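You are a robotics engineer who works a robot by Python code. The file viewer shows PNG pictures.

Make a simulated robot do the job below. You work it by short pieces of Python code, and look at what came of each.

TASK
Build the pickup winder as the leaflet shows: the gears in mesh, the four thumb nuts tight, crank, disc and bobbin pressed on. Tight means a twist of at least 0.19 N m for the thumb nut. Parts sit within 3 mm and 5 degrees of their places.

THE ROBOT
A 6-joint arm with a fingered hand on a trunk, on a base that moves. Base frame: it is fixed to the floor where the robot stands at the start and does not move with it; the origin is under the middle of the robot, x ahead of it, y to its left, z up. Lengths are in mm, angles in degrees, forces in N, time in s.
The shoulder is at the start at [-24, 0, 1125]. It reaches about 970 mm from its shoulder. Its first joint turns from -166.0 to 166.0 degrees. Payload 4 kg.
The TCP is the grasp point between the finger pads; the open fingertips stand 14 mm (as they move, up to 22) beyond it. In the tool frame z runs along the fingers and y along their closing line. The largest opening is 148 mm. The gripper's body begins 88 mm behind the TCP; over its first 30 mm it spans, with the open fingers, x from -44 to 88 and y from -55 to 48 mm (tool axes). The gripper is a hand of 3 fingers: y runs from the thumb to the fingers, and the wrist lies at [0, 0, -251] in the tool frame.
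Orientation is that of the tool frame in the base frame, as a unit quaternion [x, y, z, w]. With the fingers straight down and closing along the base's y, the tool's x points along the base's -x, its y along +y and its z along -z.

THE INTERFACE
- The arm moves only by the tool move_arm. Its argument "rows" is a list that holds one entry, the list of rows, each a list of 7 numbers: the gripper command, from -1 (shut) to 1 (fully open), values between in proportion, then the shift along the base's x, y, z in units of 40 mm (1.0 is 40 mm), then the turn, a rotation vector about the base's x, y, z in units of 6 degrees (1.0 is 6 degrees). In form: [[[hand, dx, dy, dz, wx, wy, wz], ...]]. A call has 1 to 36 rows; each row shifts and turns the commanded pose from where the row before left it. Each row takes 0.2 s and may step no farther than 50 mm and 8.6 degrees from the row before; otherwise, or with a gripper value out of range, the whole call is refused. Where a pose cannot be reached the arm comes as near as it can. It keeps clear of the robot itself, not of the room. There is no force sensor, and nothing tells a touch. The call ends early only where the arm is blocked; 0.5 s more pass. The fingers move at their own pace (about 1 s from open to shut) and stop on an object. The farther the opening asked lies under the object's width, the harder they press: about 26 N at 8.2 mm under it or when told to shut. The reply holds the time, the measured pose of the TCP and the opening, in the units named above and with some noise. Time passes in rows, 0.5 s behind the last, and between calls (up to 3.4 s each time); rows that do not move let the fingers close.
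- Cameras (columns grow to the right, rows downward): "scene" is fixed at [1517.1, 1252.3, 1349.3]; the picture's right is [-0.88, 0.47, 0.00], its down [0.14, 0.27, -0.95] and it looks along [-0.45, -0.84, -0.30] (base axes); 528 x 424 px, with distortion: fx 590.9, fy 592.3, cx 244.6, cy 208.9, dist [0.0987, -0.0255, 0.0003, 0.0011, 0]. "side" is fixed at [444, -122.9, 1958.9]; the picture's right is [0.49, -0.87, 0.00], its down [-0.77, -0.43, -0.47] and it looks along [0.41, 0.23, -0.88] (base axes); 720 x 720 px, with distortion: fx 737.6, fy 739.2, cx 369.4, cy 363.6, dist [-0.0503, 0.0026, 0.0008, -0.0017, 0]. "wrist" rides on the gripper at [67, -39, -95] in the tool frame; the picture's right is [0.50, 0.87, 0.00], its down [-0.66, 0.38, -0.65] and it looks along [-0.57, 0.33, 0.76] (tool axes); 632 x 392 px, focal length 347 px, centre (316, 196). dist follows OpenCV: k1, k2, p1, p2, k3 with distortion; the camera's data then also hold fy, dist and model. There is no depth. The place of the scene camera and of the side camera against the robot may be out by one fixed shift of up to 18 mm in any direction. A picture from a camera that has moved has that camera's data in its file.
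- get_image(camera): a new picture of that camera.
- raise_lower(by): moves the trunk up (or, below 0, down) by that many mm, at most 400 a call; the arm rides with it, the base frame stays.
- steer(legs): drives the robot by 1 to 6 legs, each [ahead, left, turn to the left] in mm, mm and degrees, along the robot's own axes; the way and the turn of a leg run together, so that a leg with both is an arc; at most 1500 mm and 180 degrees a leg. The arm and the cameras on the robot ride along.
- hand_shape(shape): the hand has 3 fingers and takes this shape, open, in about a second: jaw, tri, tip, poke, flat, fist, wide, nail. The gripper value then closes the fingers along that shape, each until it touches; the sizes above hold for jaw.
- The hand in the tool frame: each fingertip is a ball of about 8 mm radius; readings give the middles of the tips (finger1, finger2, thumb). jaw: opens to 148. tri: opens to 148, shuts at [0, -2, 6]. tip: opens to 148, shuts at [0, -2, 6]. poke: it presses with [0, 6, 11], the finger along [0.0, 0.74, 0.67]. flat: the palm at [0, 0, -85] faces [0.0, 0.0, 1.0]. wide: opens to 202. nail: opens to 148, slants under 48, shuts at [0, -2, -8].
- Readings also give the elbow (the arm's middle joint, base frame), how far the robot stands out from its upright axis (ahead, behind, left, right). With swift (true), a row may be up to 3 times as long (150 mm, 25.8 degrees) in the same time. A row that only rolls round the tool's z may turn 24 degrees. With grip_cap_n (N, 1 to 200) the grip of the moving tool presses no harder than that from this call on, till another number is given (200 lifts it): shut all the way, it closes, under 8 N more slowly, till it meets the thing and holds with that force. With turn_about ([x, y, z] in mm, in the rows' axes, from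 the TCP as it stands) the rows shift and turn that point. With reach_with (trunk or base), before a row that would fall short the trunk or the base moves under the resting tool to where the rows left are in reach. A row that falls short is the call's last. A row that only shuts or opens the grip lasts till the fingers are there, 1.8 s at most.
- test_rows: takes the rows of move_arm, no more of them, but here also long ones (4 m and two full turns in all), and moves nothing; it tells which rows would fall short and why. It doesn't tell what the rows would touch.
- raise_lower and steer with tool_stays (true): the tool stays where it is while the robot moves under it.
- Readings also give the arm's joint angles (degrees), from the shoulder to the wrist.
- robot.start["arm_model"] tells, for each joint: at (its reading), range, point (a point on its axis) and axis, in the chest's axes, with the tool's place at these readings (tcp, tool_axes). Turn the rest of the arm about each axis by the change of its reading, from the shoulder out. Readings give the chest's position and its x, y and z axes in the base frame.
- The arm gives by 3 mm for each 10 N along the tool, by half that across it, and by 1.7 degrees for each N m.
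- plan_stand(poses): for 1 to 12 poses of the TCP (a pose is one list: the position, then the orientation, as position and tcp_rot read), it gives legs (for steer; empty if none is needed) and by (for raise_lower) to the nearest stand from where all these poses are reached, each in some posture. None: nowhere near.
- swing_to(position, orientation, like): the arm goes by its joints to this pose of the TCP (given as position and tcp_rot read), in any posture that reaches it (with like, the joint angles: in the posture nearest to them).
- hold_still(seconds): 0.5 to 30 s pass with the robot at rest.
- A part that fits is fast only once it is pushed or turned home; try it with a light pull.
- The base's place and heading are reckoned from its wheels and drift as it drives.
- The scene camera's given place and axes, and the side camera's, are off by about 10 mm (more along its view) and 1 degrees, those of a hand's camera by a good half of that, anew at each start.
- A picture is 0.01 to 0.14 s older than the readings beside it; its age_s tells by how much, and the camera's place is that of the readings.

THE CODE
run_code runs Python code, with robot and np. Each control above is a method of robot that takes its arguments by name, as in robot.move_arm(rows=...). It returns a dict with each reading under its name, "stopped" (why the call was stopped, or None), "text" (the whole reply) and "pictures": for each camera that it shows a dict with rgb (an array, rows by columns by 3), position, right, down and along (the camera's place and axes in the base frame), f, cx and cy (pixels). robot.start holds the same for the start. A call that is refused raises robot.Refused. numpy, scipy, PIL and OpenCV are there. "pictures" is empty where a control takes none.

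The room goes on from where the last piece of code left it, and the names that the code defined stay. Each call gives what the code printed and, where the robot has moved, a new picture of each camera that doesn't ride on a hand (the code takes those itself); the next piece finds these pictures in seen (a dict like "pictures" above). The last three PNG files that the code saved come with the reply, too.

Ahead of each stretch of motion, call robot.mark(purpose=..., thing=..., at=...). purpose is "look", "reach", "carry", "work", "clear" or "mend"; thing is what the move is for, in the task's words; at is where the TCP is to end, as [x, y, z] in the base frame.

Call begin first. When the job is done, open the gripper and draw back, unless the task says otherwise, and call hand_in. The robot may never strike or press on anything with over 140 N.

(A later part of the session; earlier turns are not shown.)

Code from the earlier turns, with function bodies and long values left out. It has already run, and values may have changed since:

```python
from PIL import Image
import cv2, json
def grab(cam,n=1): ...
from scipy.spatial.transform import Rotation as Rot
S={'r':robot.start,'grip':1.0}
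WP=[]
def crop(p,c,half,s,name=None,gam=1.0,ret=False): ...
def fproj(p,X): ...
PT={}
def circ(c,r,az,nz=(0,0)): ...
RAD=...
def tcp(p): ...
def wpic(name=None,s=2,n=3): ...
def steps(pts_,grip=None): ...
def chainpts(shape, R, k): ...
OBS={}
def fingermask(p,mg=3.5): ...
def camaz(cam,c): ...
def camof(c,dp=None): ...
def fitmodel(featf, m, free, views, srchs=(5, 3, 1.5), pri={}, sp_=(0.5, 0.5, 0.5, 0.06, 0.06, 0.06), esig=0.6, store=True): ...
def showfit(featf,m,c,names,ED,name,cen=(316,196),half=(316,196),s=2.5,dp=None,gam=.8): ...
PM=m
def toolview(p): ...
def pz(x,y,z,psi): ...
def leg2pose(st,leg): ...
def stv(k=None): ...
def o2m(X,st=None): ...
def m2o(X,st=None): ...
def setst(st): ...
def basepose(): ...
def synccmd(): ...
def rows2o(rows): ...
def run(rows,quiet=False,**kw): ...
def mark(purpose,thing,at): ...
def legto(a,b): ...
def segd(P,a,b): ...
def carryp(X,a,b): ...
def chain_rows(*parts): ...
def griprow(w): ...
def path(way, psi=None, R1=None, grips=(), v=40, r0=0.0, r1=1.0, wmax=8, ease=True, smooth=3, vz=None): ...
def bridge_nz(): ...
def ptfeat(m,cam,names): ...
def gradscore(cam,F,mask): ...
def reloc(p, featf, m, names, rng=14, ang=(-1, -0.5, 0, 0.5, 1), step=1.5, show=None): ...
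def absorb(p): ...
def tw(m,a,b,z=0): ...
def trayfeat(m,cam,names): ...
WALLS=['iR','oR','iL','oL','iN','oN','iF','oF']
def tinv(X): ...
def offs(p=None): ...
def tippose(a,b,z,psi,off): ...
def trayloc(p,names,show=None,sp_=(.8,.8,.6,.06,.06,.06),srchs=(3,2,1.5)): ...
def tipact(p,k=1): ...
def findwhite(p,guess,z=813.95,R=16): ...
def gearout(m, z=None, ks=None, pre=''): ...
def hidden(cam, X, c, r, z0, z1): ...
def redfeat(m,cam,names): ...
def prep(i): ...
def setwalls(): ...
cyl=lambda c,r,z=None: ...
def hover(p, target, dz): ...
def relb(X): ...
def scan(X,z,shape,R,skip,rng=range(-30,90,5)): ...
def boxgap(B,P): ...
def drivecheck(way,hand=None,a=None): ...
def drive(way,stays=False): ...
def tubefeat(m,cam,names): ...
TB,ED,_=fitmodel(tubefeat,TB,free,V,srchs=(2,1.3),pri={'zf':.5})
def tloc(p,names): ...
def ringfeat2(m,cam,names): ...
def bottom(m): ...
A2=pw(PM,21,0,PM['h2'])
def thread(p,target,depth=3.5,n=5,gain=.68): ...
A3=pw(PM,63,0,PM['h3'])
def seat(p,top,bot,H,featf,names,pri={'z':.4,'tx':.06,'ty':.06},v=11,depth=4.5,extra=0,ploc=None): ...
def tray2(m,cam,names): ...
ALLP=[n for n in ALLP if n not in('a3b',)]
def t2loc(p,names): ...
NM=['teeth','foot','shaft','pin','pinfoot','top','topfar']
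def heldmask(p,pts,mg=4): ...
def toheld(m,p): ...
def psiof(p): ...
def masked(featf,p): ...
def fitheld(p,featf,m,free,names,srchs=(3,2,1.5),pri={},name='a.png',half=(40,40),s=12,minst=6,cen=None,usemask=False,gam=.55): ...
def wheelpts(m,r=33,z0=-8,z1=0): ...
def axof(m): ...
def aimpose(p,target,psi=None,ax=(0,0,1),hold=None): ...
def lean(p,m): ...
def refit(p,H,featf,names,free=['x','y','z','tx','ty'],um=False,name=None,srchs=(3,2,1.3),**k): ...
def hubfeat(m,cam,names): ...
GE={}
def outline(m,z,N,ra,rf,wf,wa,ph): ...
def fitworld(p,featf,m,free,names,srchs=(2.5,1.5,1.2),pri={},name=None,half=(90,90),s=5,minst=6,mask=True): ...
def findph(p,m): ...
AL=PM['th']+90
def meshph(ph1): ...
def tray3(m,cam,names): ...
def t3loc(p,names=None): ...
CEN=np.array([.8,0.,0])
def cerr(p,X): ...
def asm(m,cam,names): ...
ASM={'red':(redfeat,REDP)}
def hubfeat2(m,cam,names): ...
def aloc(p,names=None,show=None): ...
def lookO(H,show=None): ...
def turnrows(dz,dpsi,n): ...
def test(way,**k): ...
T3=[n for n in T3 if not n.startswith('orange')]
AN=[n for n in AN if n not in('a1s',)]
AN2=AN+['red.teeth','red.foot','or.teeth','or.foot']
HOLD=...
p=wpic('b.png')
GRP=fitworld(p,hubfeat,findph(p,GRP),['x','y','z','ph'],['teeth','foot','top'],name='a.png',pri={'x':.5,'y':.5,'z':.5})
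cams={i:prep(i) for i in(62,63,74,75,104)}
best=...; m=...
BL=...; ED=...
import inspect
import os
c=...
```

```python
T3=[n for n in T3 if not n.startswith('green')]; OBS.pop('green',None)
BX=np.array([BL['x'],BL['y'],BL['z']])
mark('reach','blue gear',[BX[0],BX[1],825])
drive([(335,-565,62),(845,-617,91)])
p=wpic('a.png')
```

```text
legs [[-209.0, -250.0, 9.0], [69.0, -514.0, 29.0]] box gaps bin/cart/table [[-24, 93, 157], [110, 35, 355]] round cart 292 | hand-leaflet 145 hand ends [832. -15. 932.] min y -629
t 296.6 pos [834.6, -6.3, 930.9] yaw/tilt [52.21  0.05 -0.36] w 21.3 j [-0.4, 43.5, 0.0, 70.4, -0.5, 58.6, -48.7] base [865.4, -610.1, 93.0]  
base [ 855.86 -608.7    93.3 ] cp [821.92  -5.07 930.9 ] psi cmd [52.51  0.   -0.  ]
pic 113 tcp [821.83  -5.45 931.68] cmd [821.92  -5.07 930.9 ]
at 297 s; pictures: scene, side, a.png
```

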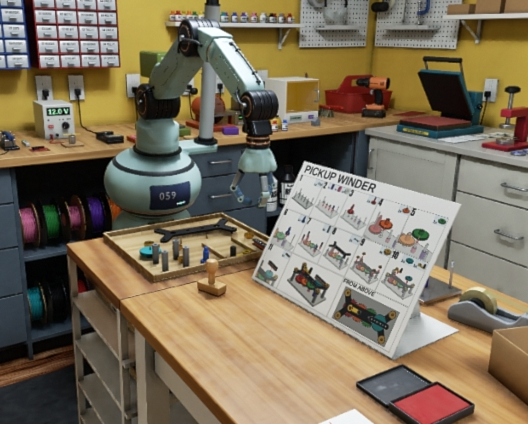

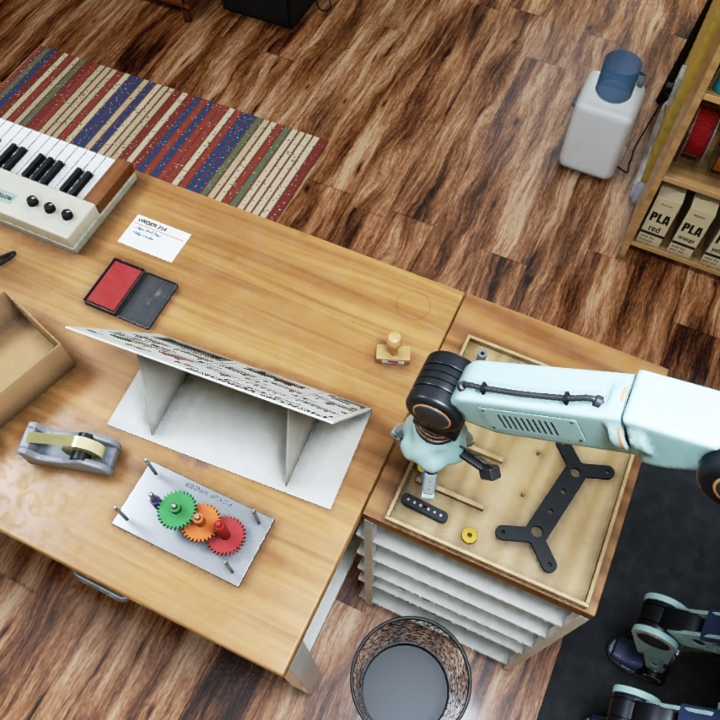

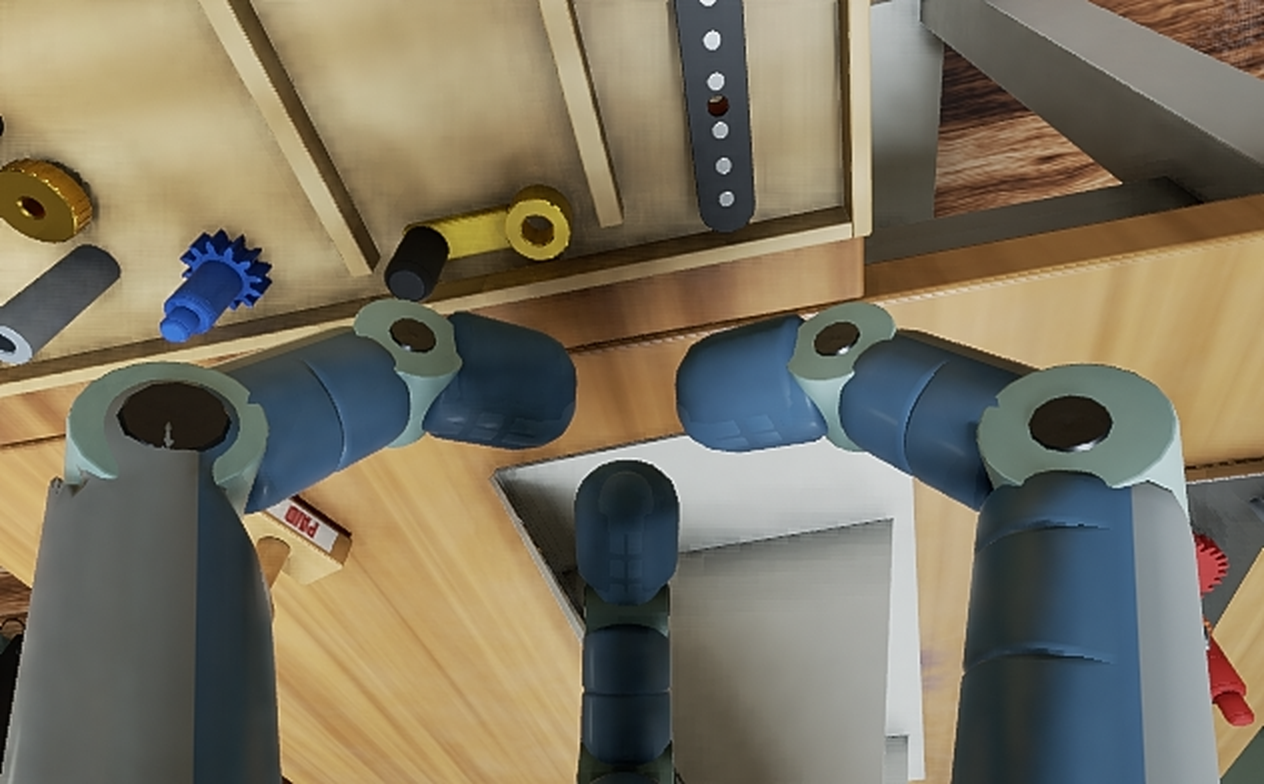

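```python
def tray4(m,cam,names):
    F={}
    for n in names:
        if n.startswith('bl.'): F[n]=redfeat(BL,cam,[n[3:]])[n[3:]]
        else: F.update(tray3(m,cam,[n]))
    return F
nm=['iL','oL','iN','oN','c:s','c:b','bl.teeth','bl.shaft','bl.pin','bl.top']
reloc(p,tray4,{},nm,rng=10,show='a.png'); S['cp']=tcp(p)[0]
print(PT, RAD)
```

```text
113 n 203 med 0.17 dp [ 0.34  0.04 -0.61 -0.01  0.08 -0.01]
113 n 202 med 0.17 dp [ 0.    0.   -0.61 -0.01  0.08  0.  ]
st [-10.35   0.11   0.29] base [ 858.13 -609.65   93.29] tcp [824.05  -6.41 931.03] cmd [824.28  -6.01 930.9 ]
{'red top': array([1085.78, -214.  ,  879.51]), 'purple top': array([1108.3 ,    8.24,  833.25]), 'post a': array([1078.03,   15.89,  855.21]), 'post b': array([1082.74,  -38.6 ,  855.08]), 'post c': array([1023.41,   11.11,  855.26]), 'post d': array([1029.05,  -43.73,  855.39]), 'pink': array([1032.07,   38.01,  823.05]), 'blue': array([972.94,  16.23, 848.09]), 'orange': array([969.97, -43.93, 846.52]), 'green': array([874.71, -50.34, 837.01]), 'wash1': array([1046.73, -252.34,  813.95]), 'teal pin': array([1078.46,  -89.3 ,  830.1 ]), 'crank knob': array([897.88,  15.15, 836.91]), 'crank ring': array([857.08,  12.08, 817.93]), 'nut1': array([ 792.27, -104.41,  818.18]), 'nut3': array([1061.99, -154.47,  818.2 ]), 'bF': array([ 973.33, -212.37,  814.9 ]), 'bN': array([ 848.53, -195.74,  822.07]), 'stamp': array([1020.35,  157.85,  871.05]), 'wash2': array([ 798.72, -248.02,  813.95]), 'cnr': array([545.8 , 172.29, 810.61]), 'cfr': array([662.65, 182.08, 810.59]), 'snr': array([560.77, 193.2 , 873.68]), 'sfr': array([645.91, 198.75, 876.45]), 'a4': array([600.88, 230.56, 865.85]), 'cnl': array([528.26, 405.04, 810.62]), 'cfl': array([643.74, 412.38, 810.57]), 'snl': array([546.1 , 388.11, 874.67]),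 'bin': array([ 612.43, -129.66,   -2.3 ]), 'leaftopR': array([ 705.62,  531.29, 1065.37]), 'leaftopL': array([ 765.62,  120.54, 1065.95]), 'bNR': array([ 809.19, -233.68,  823.94]), 'bNL': array([ 820.01, -149.09,  824.3 ]), 'bs1': array([ 890.09, -201.31,  819.69]), 'bs2': array([ 931.78, -206.87,  817.3 ]), 'bFR': array([1001.81, -258.94,  812.69]), 'bFL': array([1013.19, -174.24,  812.72]), 'nut2': array([1002.34, -101.22,  818.2 ]), 'trA': array([ 779.83, -310.87,  819.19]), 'trB': array([ 785.81, -310.35,  819.19]), 'peg1': array([ 898.27, -150.85,  816.87]), 'bNR_0': array([ 808.48, -236.47,  824.2 ]), 'bNL_0': array([ 818.29, -151.75,  824.42]), 'bN_0': array([ 847.26, -198.11,  822.27]), 'bs1_0': array([ 889.07, -203.03,  819.76]), 'bs2_0': array([ 930.13, -208.23,  817.63]), 'bF_0': array([ 972.27, -213.05,  815.03]), 'bFL_0': array([1011.7 , -174.47,  812.64]), 'bFR_0': array([1001.38, -259.46,  812.74]), 'nut4': array([1019.03,  -17.44,  818.2 ])} {'bNR': 3.45, 'bNL': 3.45, 'bFR': 3.3, 'bFL': 3.3, 'bs1': 4.35, 'bs2': 4.3, 'bN': 9.05, 'bF': 7.9, 'wash2': 4.4, 'wash1': 4.4, 'nut1': 3, 'nut2': 3, 'nut3': 3, 'green': 4.3, 'orange': 4.3, 'post a': 3.4, 'post b': 3.4, 'post c': 3.4, 'post d': 3.4, 'pink': 4.3, 'purple top': 4.3, 'nut4': 3, 'crank ring': 5}
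at 297 s; pictures: a.png
```

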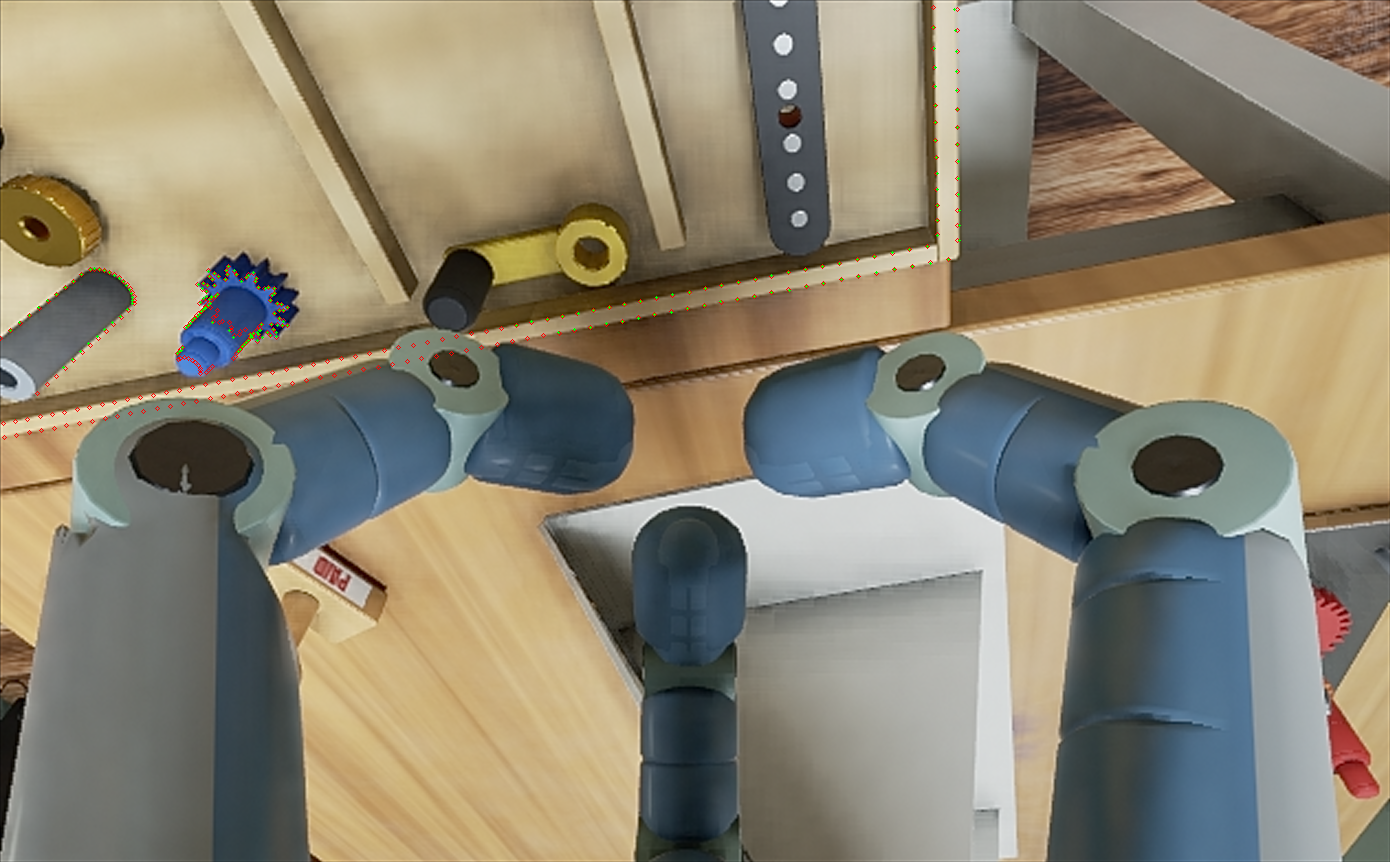

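```python
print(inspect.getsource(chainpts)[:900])
scan(BX,825,'nail',20,('blue',),rng=range(35,70,5))
ps=50.; c=Rot.from_euler('z',ps,degrees=True).apply(CEN)
run(path([[BX[0]-c[0]-25,BX[1]-c[1]-4,905],[BX[0]-c[0],BX[1]-c[1],872],[BX[0]-c[0],BX[1]-c[1],856]],psi=ps,grips=[(0,25)],v=36))
p=wpic('a.png')
```

```text
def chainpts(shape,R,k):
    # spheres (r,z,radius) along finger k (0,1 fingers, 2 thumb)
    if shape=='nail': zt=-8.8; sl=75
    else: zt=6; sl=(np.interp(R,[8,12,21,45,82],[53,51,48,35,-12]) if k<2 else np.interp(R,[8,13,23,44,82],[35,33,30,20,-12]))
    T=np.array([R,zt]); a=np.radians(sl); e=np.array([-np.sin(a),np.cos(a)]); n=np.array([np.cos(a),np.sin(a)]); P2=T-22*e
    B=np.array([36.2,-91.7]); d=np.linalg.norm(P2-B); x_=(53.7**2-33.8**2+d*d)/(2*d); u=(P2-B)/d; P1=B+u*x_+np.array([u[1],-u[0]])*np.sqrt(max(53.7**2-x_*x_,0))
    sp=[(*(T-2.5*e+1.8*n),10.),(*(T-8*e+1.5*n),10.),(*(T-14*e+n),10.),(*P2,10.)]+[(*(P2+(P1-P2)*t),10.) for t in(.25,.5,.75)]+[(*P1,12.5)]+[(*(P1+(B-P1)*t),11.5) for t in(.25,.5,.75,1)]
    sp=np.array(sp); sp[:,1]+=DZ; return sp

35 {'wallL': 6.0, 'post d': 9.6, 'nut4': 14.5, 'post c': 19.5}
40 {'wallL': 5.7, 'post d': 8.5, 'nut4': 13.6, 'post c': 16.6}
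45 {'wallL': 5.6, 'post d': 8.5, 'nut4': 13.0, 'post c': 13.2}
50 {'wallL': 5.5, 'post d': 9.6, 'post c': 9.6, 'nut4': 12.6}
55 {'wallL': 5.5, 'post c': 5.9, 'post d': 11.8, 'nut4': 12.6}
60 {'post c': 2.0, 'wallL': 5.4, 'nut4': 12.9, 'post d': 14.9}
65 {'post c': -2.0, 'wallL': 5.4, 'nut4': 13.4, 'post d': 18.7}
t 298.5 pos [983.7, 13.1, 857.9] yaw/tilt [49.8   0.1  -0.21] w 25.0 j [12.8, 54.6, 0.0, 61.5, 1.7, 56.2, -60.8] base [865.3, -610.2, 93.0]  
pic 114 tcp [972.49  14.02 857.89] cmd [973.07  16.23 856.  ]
at 298 s; pictures: scene, side, a.png
```

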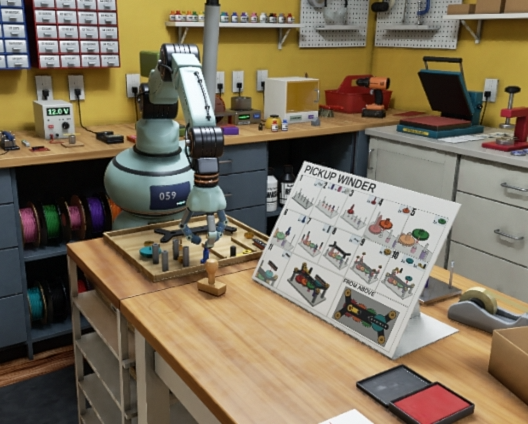

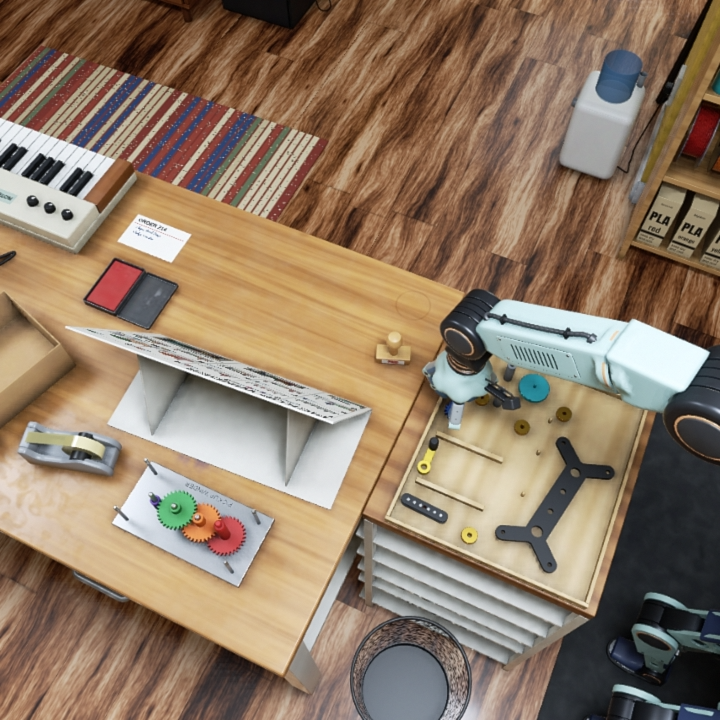

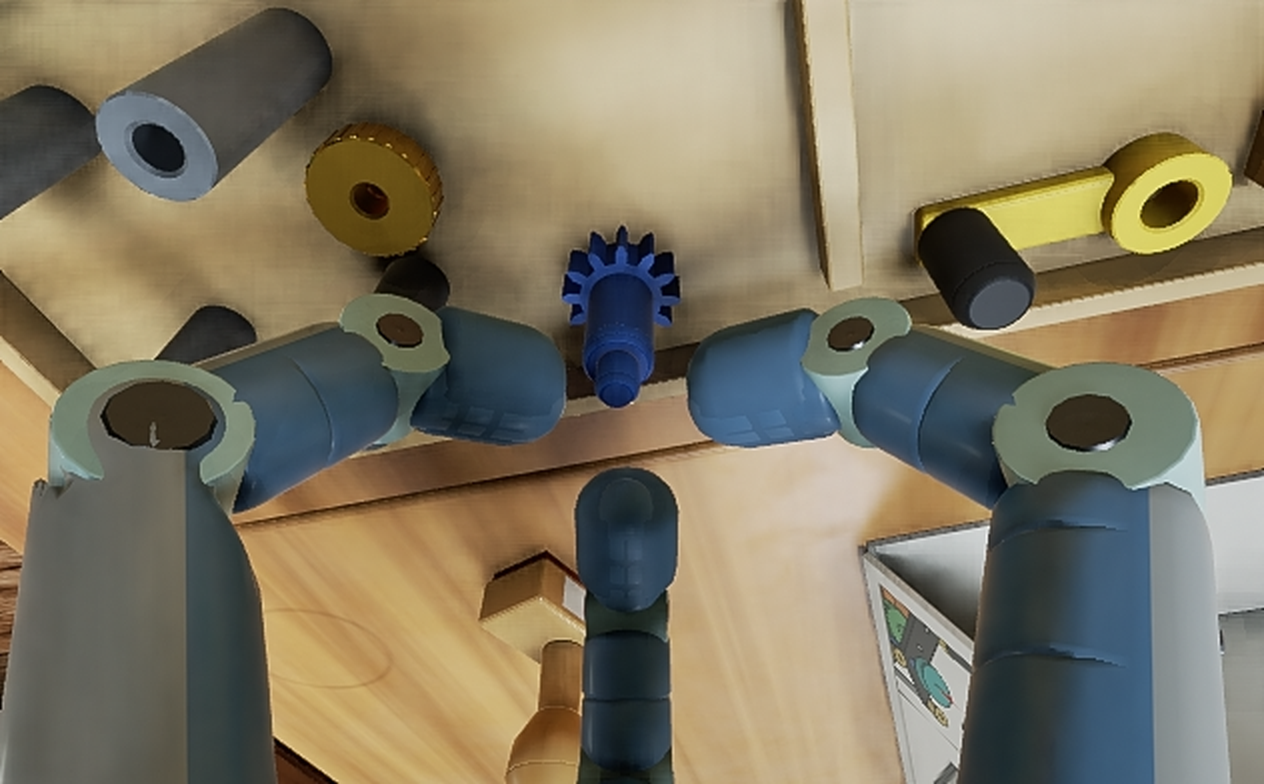

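```python
nm=['iL','oL','d:o','d:i','d:s','d:b','nut4']
_,ED,_=fitmodel(tray4,{},[],{p['id']:nm},srchs=(3,2,1.3),sp_=(.9,.9,.6,.06,.06,.06)); print('tcp',tcp(p)[0],'off',offs(p))
m=findph(p,BL); m=fitworld(p,redfeat,m,['x','y','ph'],['teeth','foot','shaft','pin','pinfoot','top','topfar'],name=None,minst=4)
m=fitworld(p,redfeat,m,['x','y','ph','rs','h1','h2','rp'],['teeth','foot','shaft','pin','pinfoot','top','topfar'],name='a.png',half=(45,55),s=10,minst=4); BL2=m
e=cerr(p,[m['x'],m['y'],825])
Image.fromarray(crop(p,fproj(camof(p['id']),[m['x'],m['y'],m['z']+10]),(45,55),10,gam=.5)).save('b.png')
```

```text
114 n 129 med 0.22 dp [-1.2  -0.26 -0.61 -0.03  0.04  0.02]
tcp [971.21  13.71 857.22] off [-1.86 -2.52  1.22]
fit {'x': 974.21, 'y': 16.92, 'ph': 19.07} n 140 med 0.21
fit {'x': 974.2, 'y': 16.92, 'ph': 19.07, 'rs': 7.25, 'h1': 25.08, 'h2': 33.73, 'rp': 4.31} n 140 med 0.20
centre error [2.48 2.59]
Traceback (most recent call last):
  File "code161", line 6, in <module>
    Image.fromarray(crop(p,fproj(camof(p['id']),[m['x'],m['y'],m['z']+10]),(45,55),10,gam=.5)).save('b.png')
    ~~~~~~~~~~~~~~~^^^^^^^^^^^^^^^^^^^^^^^^^^^^^^^^^^^^^^^^^^^^^^^^^^^^^^^^^^^^^^^^^^^^^^^^^^^
AttributeError: 'tuple' object has no attribute '__array_interface__'
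at 298 s; pictures: a.png
```

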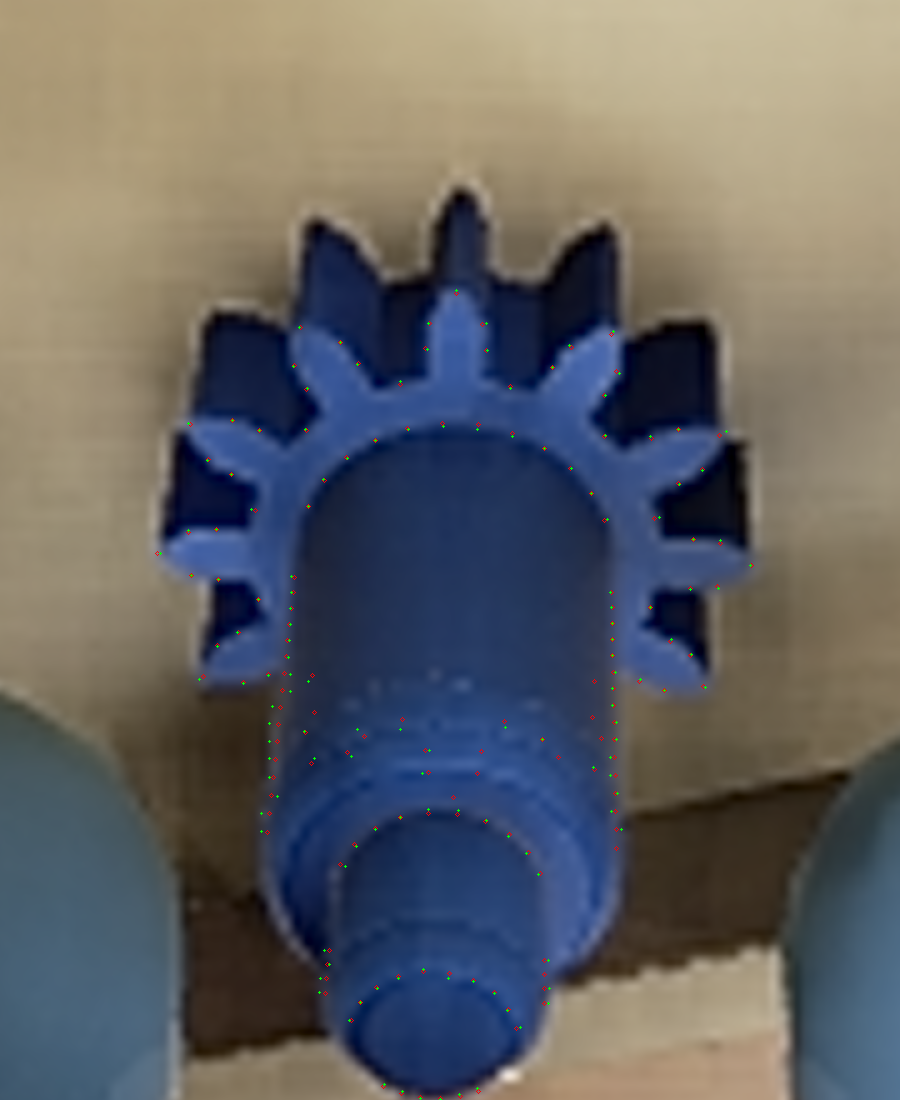

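```python
BL=BL2; BX=np.array([BL['x'],BL['y'],BL['z']])
g=S['cp']+[e[0]*.75,e[1]*.75,0]
run(path([[g[0],g[1],851],[g[0],g[1],840],[g[0],g[1],824.3]],v=12,smooth=1))
p=wpic('a.png')
m=fitworld(p,redfeat,BL,['x','y','ph'],['teeth','foot','pinfoot','top','topfar','pin'],name='b.png',half=(55,65),s=8,minst=4)
e=cerr(p,[m['x'],m['y'],825])
```

```text
t 299.6 pos [985.5, 16.9, 825.5] yaw/tilt [49.8   0.1  -0.21] w 25.0 j [13.0, 58.3, 0.0, 59.6, 1.8, 54.5, -61.0] base [865.3, -610.1, 93.0]  
pic 115 tcp [975.47  17.36 825.69] cmd [974.93  18.18 824.3 ]
fit {'x': 975.22, 'y': 17.51, 'ph': 19.39} n 48 med 0.15
centre error [-0.76 -0.47]
at 300 s; pictures: scene, side, a.png, b.png
```

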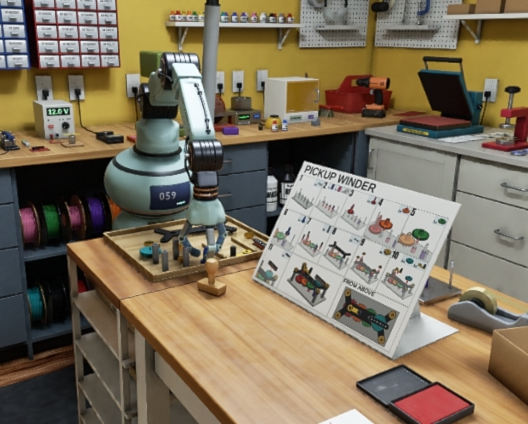

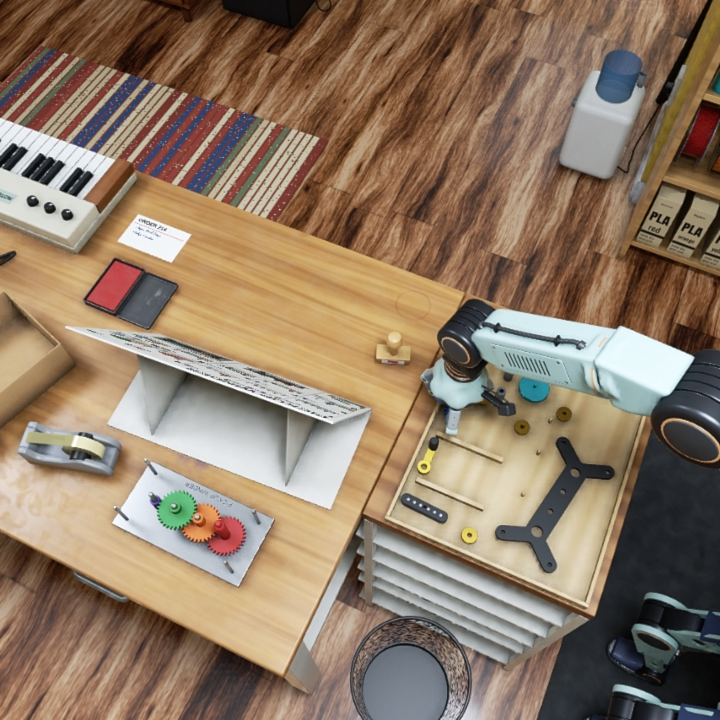

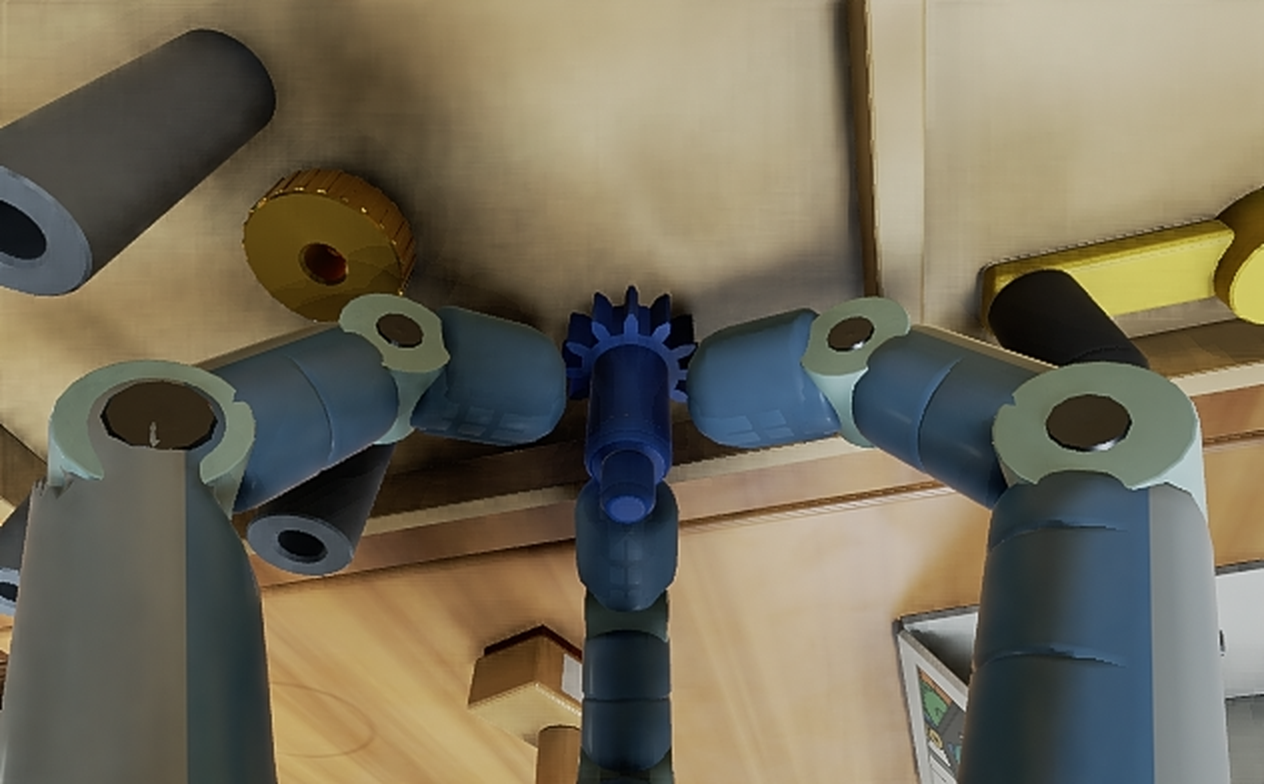

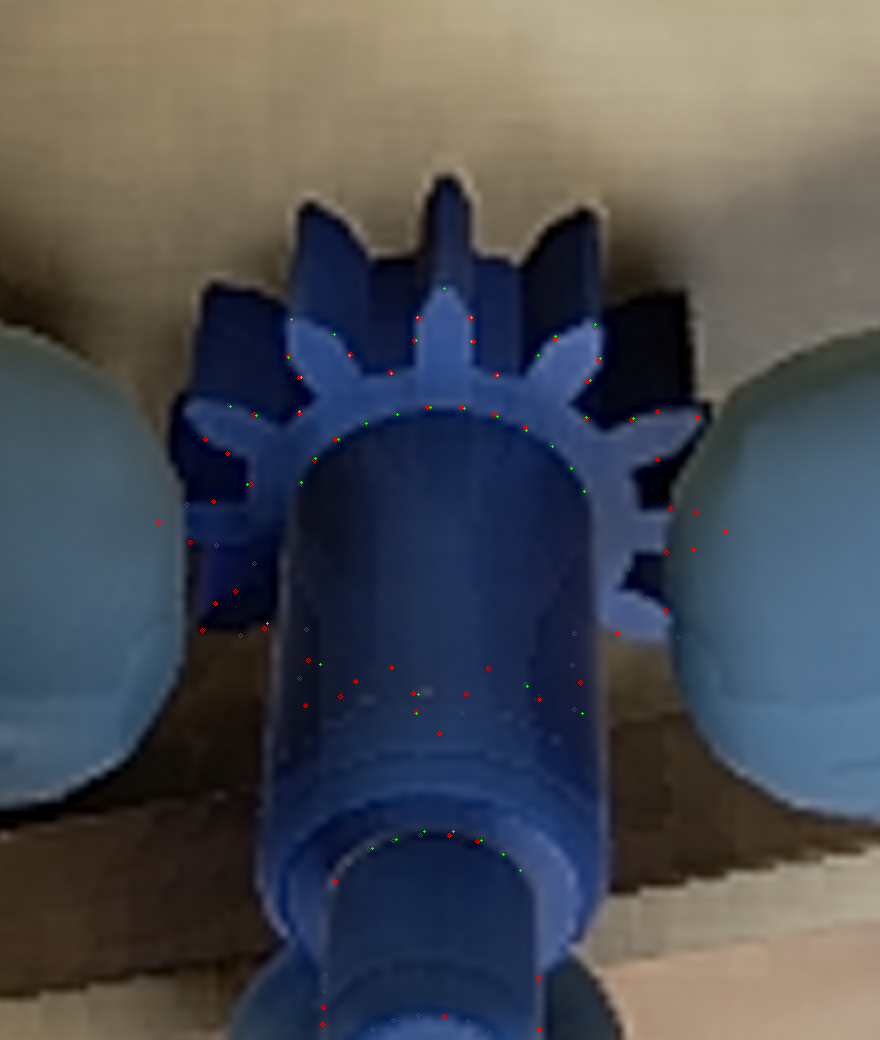

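```python
HB=toheld(m,p); HB['H']=10.3
run([[-1.,e[0]*.5/40,e[1]*.5/40,0,0,0,0]]+griprow(None),grip_cap_n=12)
p=wpic(); 
NB=['teeth','foot','pinfoot','top','topfar','pin']
HB=fitheld(p,redfeat,HB,['x','y','z','tx','ty','ph'],NB,pri={'z':.5,'tx':.06,'ty':.06},name=None,usemask=['teeth'],minst=4)
mark('carry','blue gear',[A3[0],A3[1],857])
c=S['cp'].copy(); run(steps([c+[0,0,d] for d in(4,12,22,34)]))
p=wpic('a.png'); HB=fitheld(p,redfeat,HB,['x','y','z','tx','ty','ph'],NB,pri={'z':.5,'tx':.06,'ty':.06},name='b.png',half=(50,65),s=8,usemask=['teeth'],minst=4)
```

```text
t 300.9 pos [985.0, 17.2, 825.4] yaw/tilt [49.8   0.1  -0.21] w 11.9 j [12.9, 58.3, 0.0, 59.6, 1.8, 54.5, -60.9] base [865.3, -610.1, 93.0]  
pic 116 tcp [974.75  17.29 825.63] cmd [974.55  17.94 824.3 ]
held {'x': -0.766, 'y': 0.253, 'z': -8.879, 'tx': -0.012, 'ty': 0.016, 'ph': -29.296} n 44 med 0.42
t 302.1 pos [985.1, 16.4, 861.9] yaw/tilt [49.8   0.14 -0.31] w 11.8 j [12.9, 54.9, 0.0, 60.5, 1.7, 56.9, -60.8] base [865.3, -610.2, 93.0]  
pic 117 tcp [973.91  16.9  860.47] cmd [974.55  17.94 858.3 ]
held {'x': -0.306, 'y': -0.2, 'z': -8.687, 'tx': 0.016, 'ty': 0.005, 'ph': -30.874} n 48 med 0.39
at 302 s; pictures: scene, side, a.png, b.png
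```

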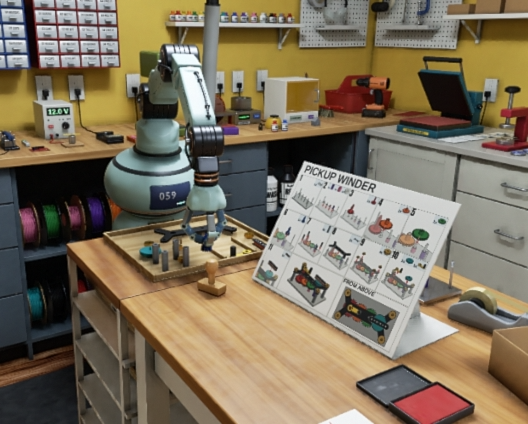

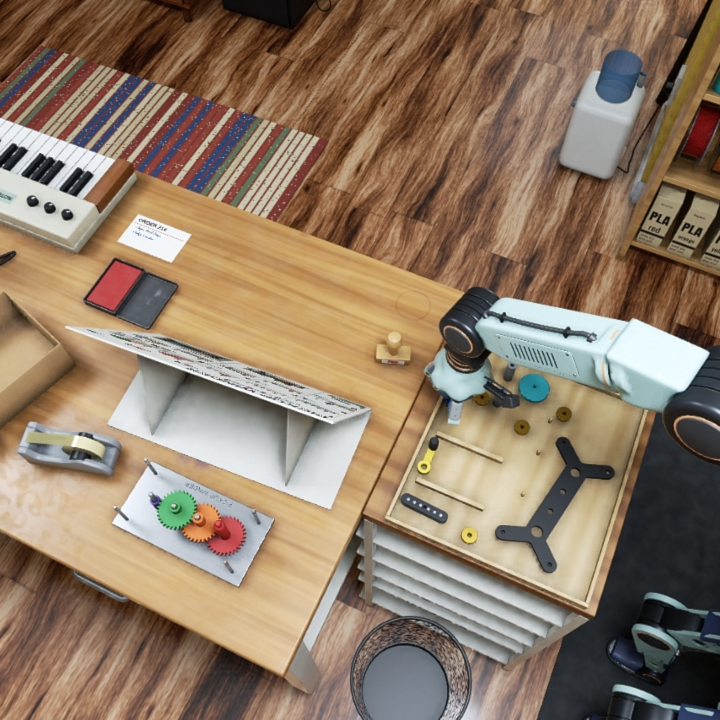

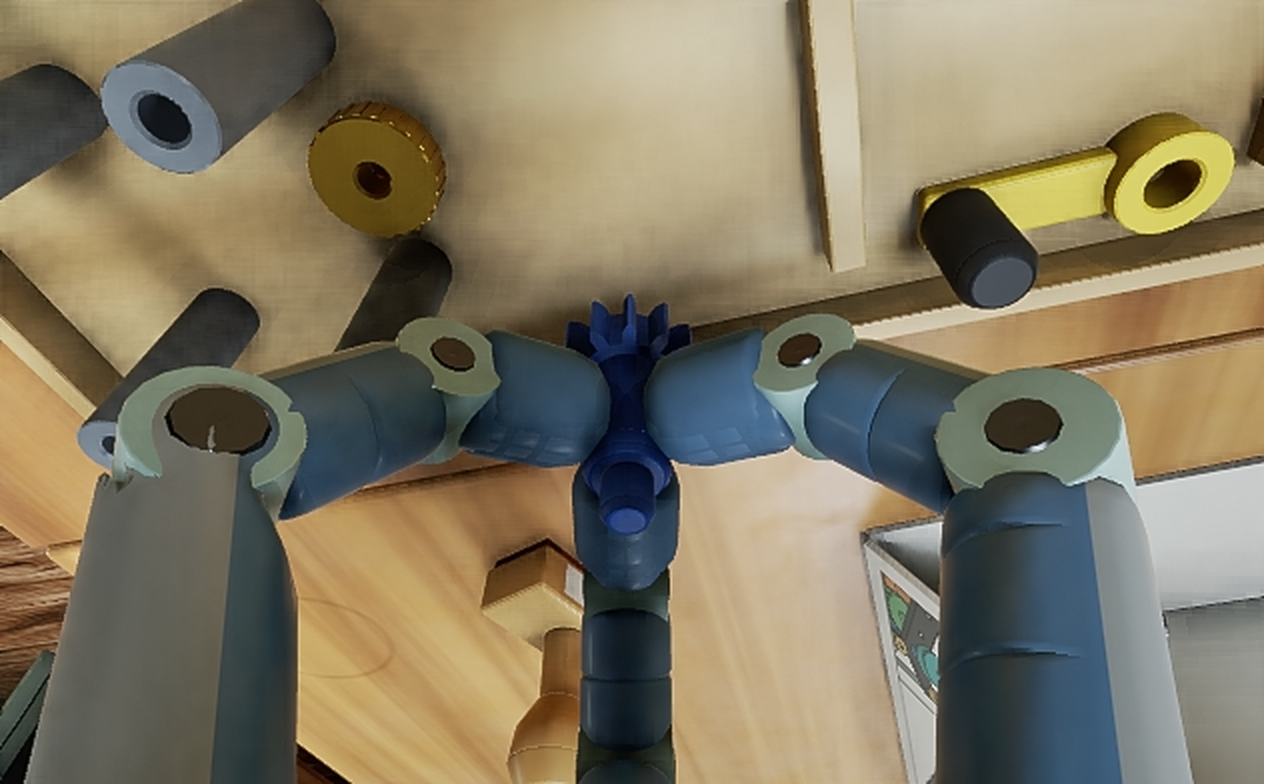

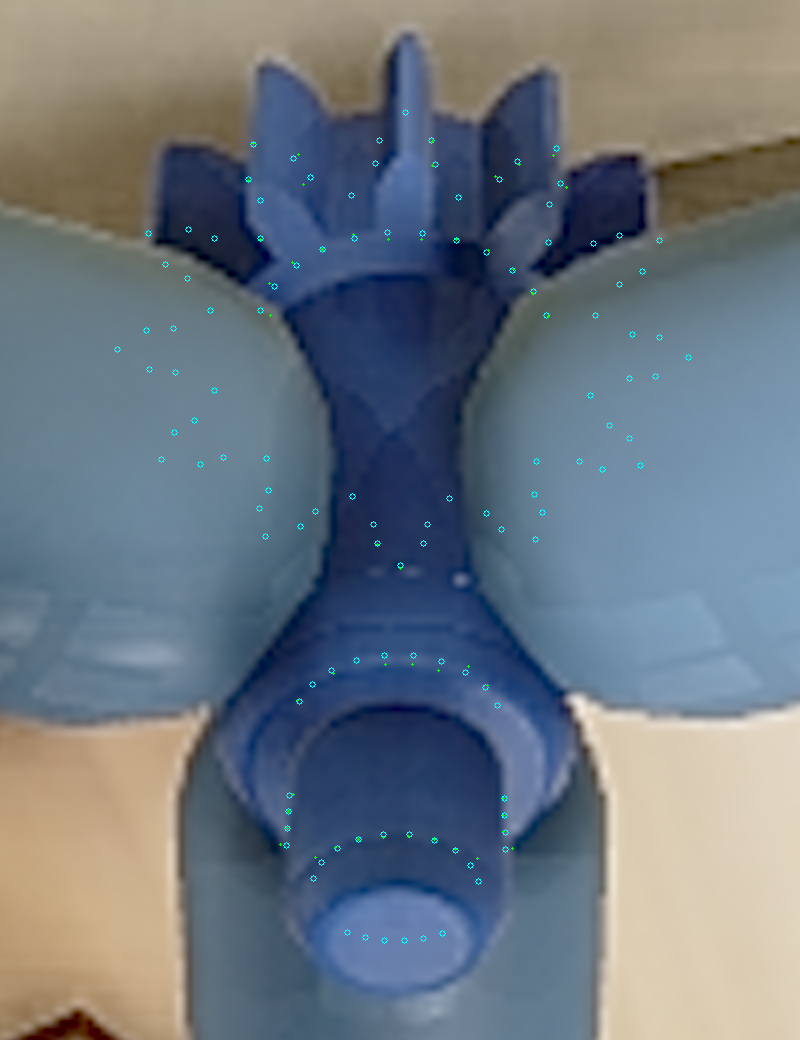

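```python
def bluefeat(m,cam,names):
    F={}; c=np.array([m['x'],m['y'],m['z']]); az,d=camaz(cam,c); nz=(m.get('tx',0),m.get('ty',0)); up=lambda z:c+np.array([-nz[0],-nz[1],1])*z
    A=lambda c,r,a:(circ(c,r,az+a,nz),circ(c,r,az+a+1,nz))
    for n in names:
        if n in('tt','tb'):
            cc=up(0 if n=='tt' else -m['H']); X,X2=gearout(dict(m,x=cc[0],y=cc[1],z=cc[2])); X0,_=gearout(dict(m,x=cc[0],y=cc[1],z=cc[2],ph=m['ph0']))
            a=(np.degrees(np.arctan2(X0[:,1]-cc[1],X0[:,0]-cc[0]))-m['az0']+180)%360-180; k=np.abs(a)<(42 if n=='tt' else 66); F[n]=(X[k],X2[k])
        elif n=='foot': F[n]=A(c,m['rs'],np.linspace(-35,35,7))
        elif n=='pinfoot': F[n]=A(up(m['h1']),m['rp'],np.linspace(-70,70,10))
        elif n=='topc': F[n]=A(up(m['h2']),m['rp']-m['ch'],np.arange(0,360,20.))
        elif n=='sh': F[n]=A(up(m['h1']),m['rs']-m['ch2'],np.linspace(-100,100,12))
        else: F.update(redfeat(m,cam,[n]))
    return F
NB=['tt','tb','foot','pinfoot','topc','sh','pin']
H0=dict(HB,x=.6,y=.6,z=-9.3,tx=0.,ty=0.,ph=-30.4,ph0=-30.4,az0=210.,ch2=1.0)
HB=fitheld(p,bluefeat,H0,['x','y','z','tx','ty','ph'],NB,srchs=(3,2,1.3),pri={'z':.3,'tx':.06,'ty':.06},name=None,minst=4)
HB=fitheld(p,bluefeat,HB,['x','y','z','tx','ty','ph','H','ch','ch2'],NB,srchs=(1.5,1.2),pri={'z':.2,'tx':.06,'ty':.06,'H':.5,'ch':.3,'ch2':.3},name='b.png',half=(50,65),s=8,minst=4); print(bottom(HB))
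```

```text
held {'x': 2.183, 'y': 1.36, 'z': -9.264, 'tx': 0.066, 'ty': 0.039, 'ph': -29.934} n 75 med 0.42
held {'x': 2.368, 'y': 1.206, 'z': -9.164, 'tx': 0.074, 'ty': 0.036, 'ph': -31.501, 'H': 11.161, 'ch': 0.987, 'ch2': 0.945} n 83 med 0.32
[  3.19   1.61 -20.32]
at 302 s; pictures: b.png
```

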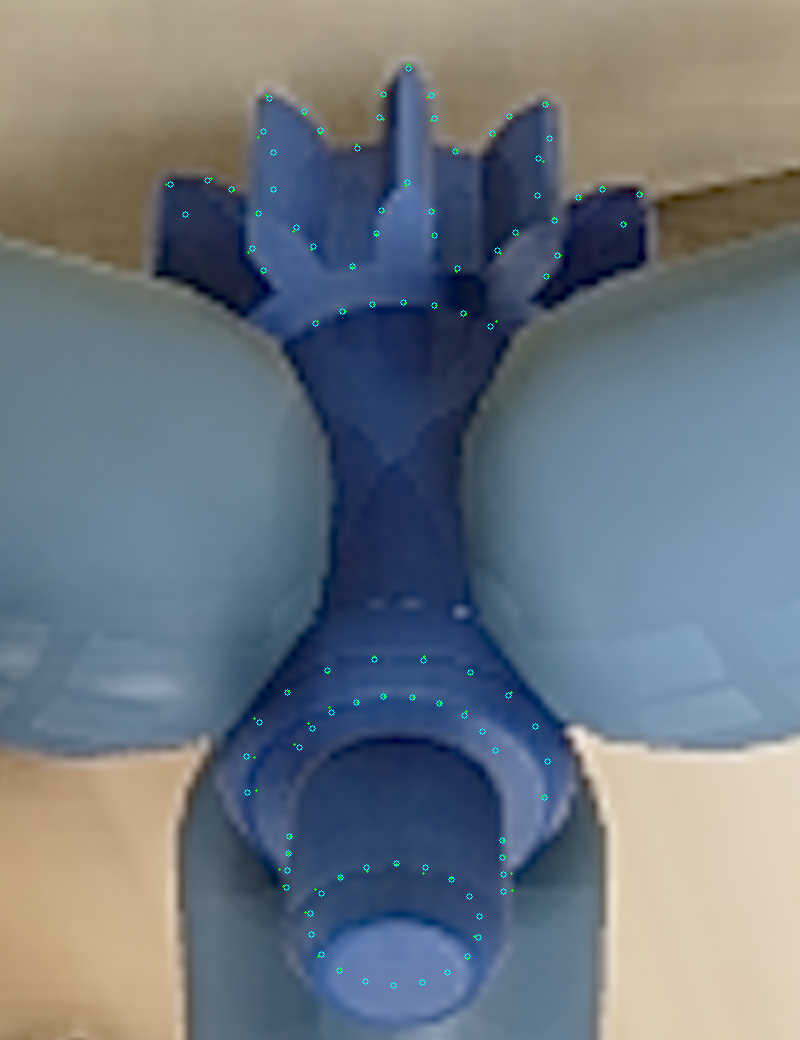

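```python
def gridfit(p,featf,H,names,dirs,rng):
    cam=toolview(p); B=cv2.GaussianBlur(p['f32'],(0,0),.9); cam['gs']=(cv2.Sobel(B,cv2.CV_32F,1,0)/8,cv2.Sobel(B,cv2.CV_32F,0,1)/8); best=(-1,None)
    import itertools
    for d in itertools.product(*rng):
        m=dict(H); 
        for k,v in zip(dirs,d): m[k]=H[k]+v
        s_=gradscore(cam,featf(m,cam,names),np.zeros((392,632),bool))
        if s_>best[0]: best=(s_,m)
    return best[1]
for i in(115,116,117):
    q=WP[i]; H1=gridfit(q,bluefeat,dict(H0,H=10.6),NB,['x','y'],[np.arange(-3,3.1,.3)]*2); print(i,H1['x'],H1['y'])
    H1=fitheld(q,bluefeat,H1,['x','y','z','tx','ty','ph'],NB,srchs=(1.5,1.2,1.),pri={'z':2,'tx':.06,'ty':.06},name={115:'a.png',116:'b.png',117:'c.png'}[i],half=(50,65),s=7,minst=4); print(bottom(H1), q['r']['fingertips'])
```

```text
115 -1.4432899320127035e-15 0.2999999999999984
held {'x': -0.771, 'y': -0.077, 'z': -7.769, 'tx': 0.025, 'ty': 0.024, 'ph': -30.765} n 92 med 0.27
[ -0.5    0.18 -18.37] [[17.9, 10.8, -8.5], [-18.2, 9.6, -8.2], [-0.2, -20.3, -7.8]]
116 2.3999999999999972 1.4999999999999978
held {'x': 0.913, 'y': 0.291, 'z': -6.882, 'tx': 0.026, 'ty': 0.007, 'ph': -32.127} n 80 med 0.24
[  1.19   0.37 -17.48] [[10.4, 6.7, -9.1], [-10.4, 6.0, -8.8], [0.2, -11.5, -9.3]]
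117 2.3999999999999972 1.199999999999998
held {'x': 0.476, 'y': 0.266, 'z': -6.565, 'tx': 0.024, 'ty': 0.015, 'ph': -31.073} n 80 med 0.21
[  0.74   0.43 -17.17] [[10.4, 6.7, -9.1], [-10.4, 6.0, -8.8], [0.2, -11.5, -9.3]]
at 302 s; pictures: a.png, b.png, c.png
```

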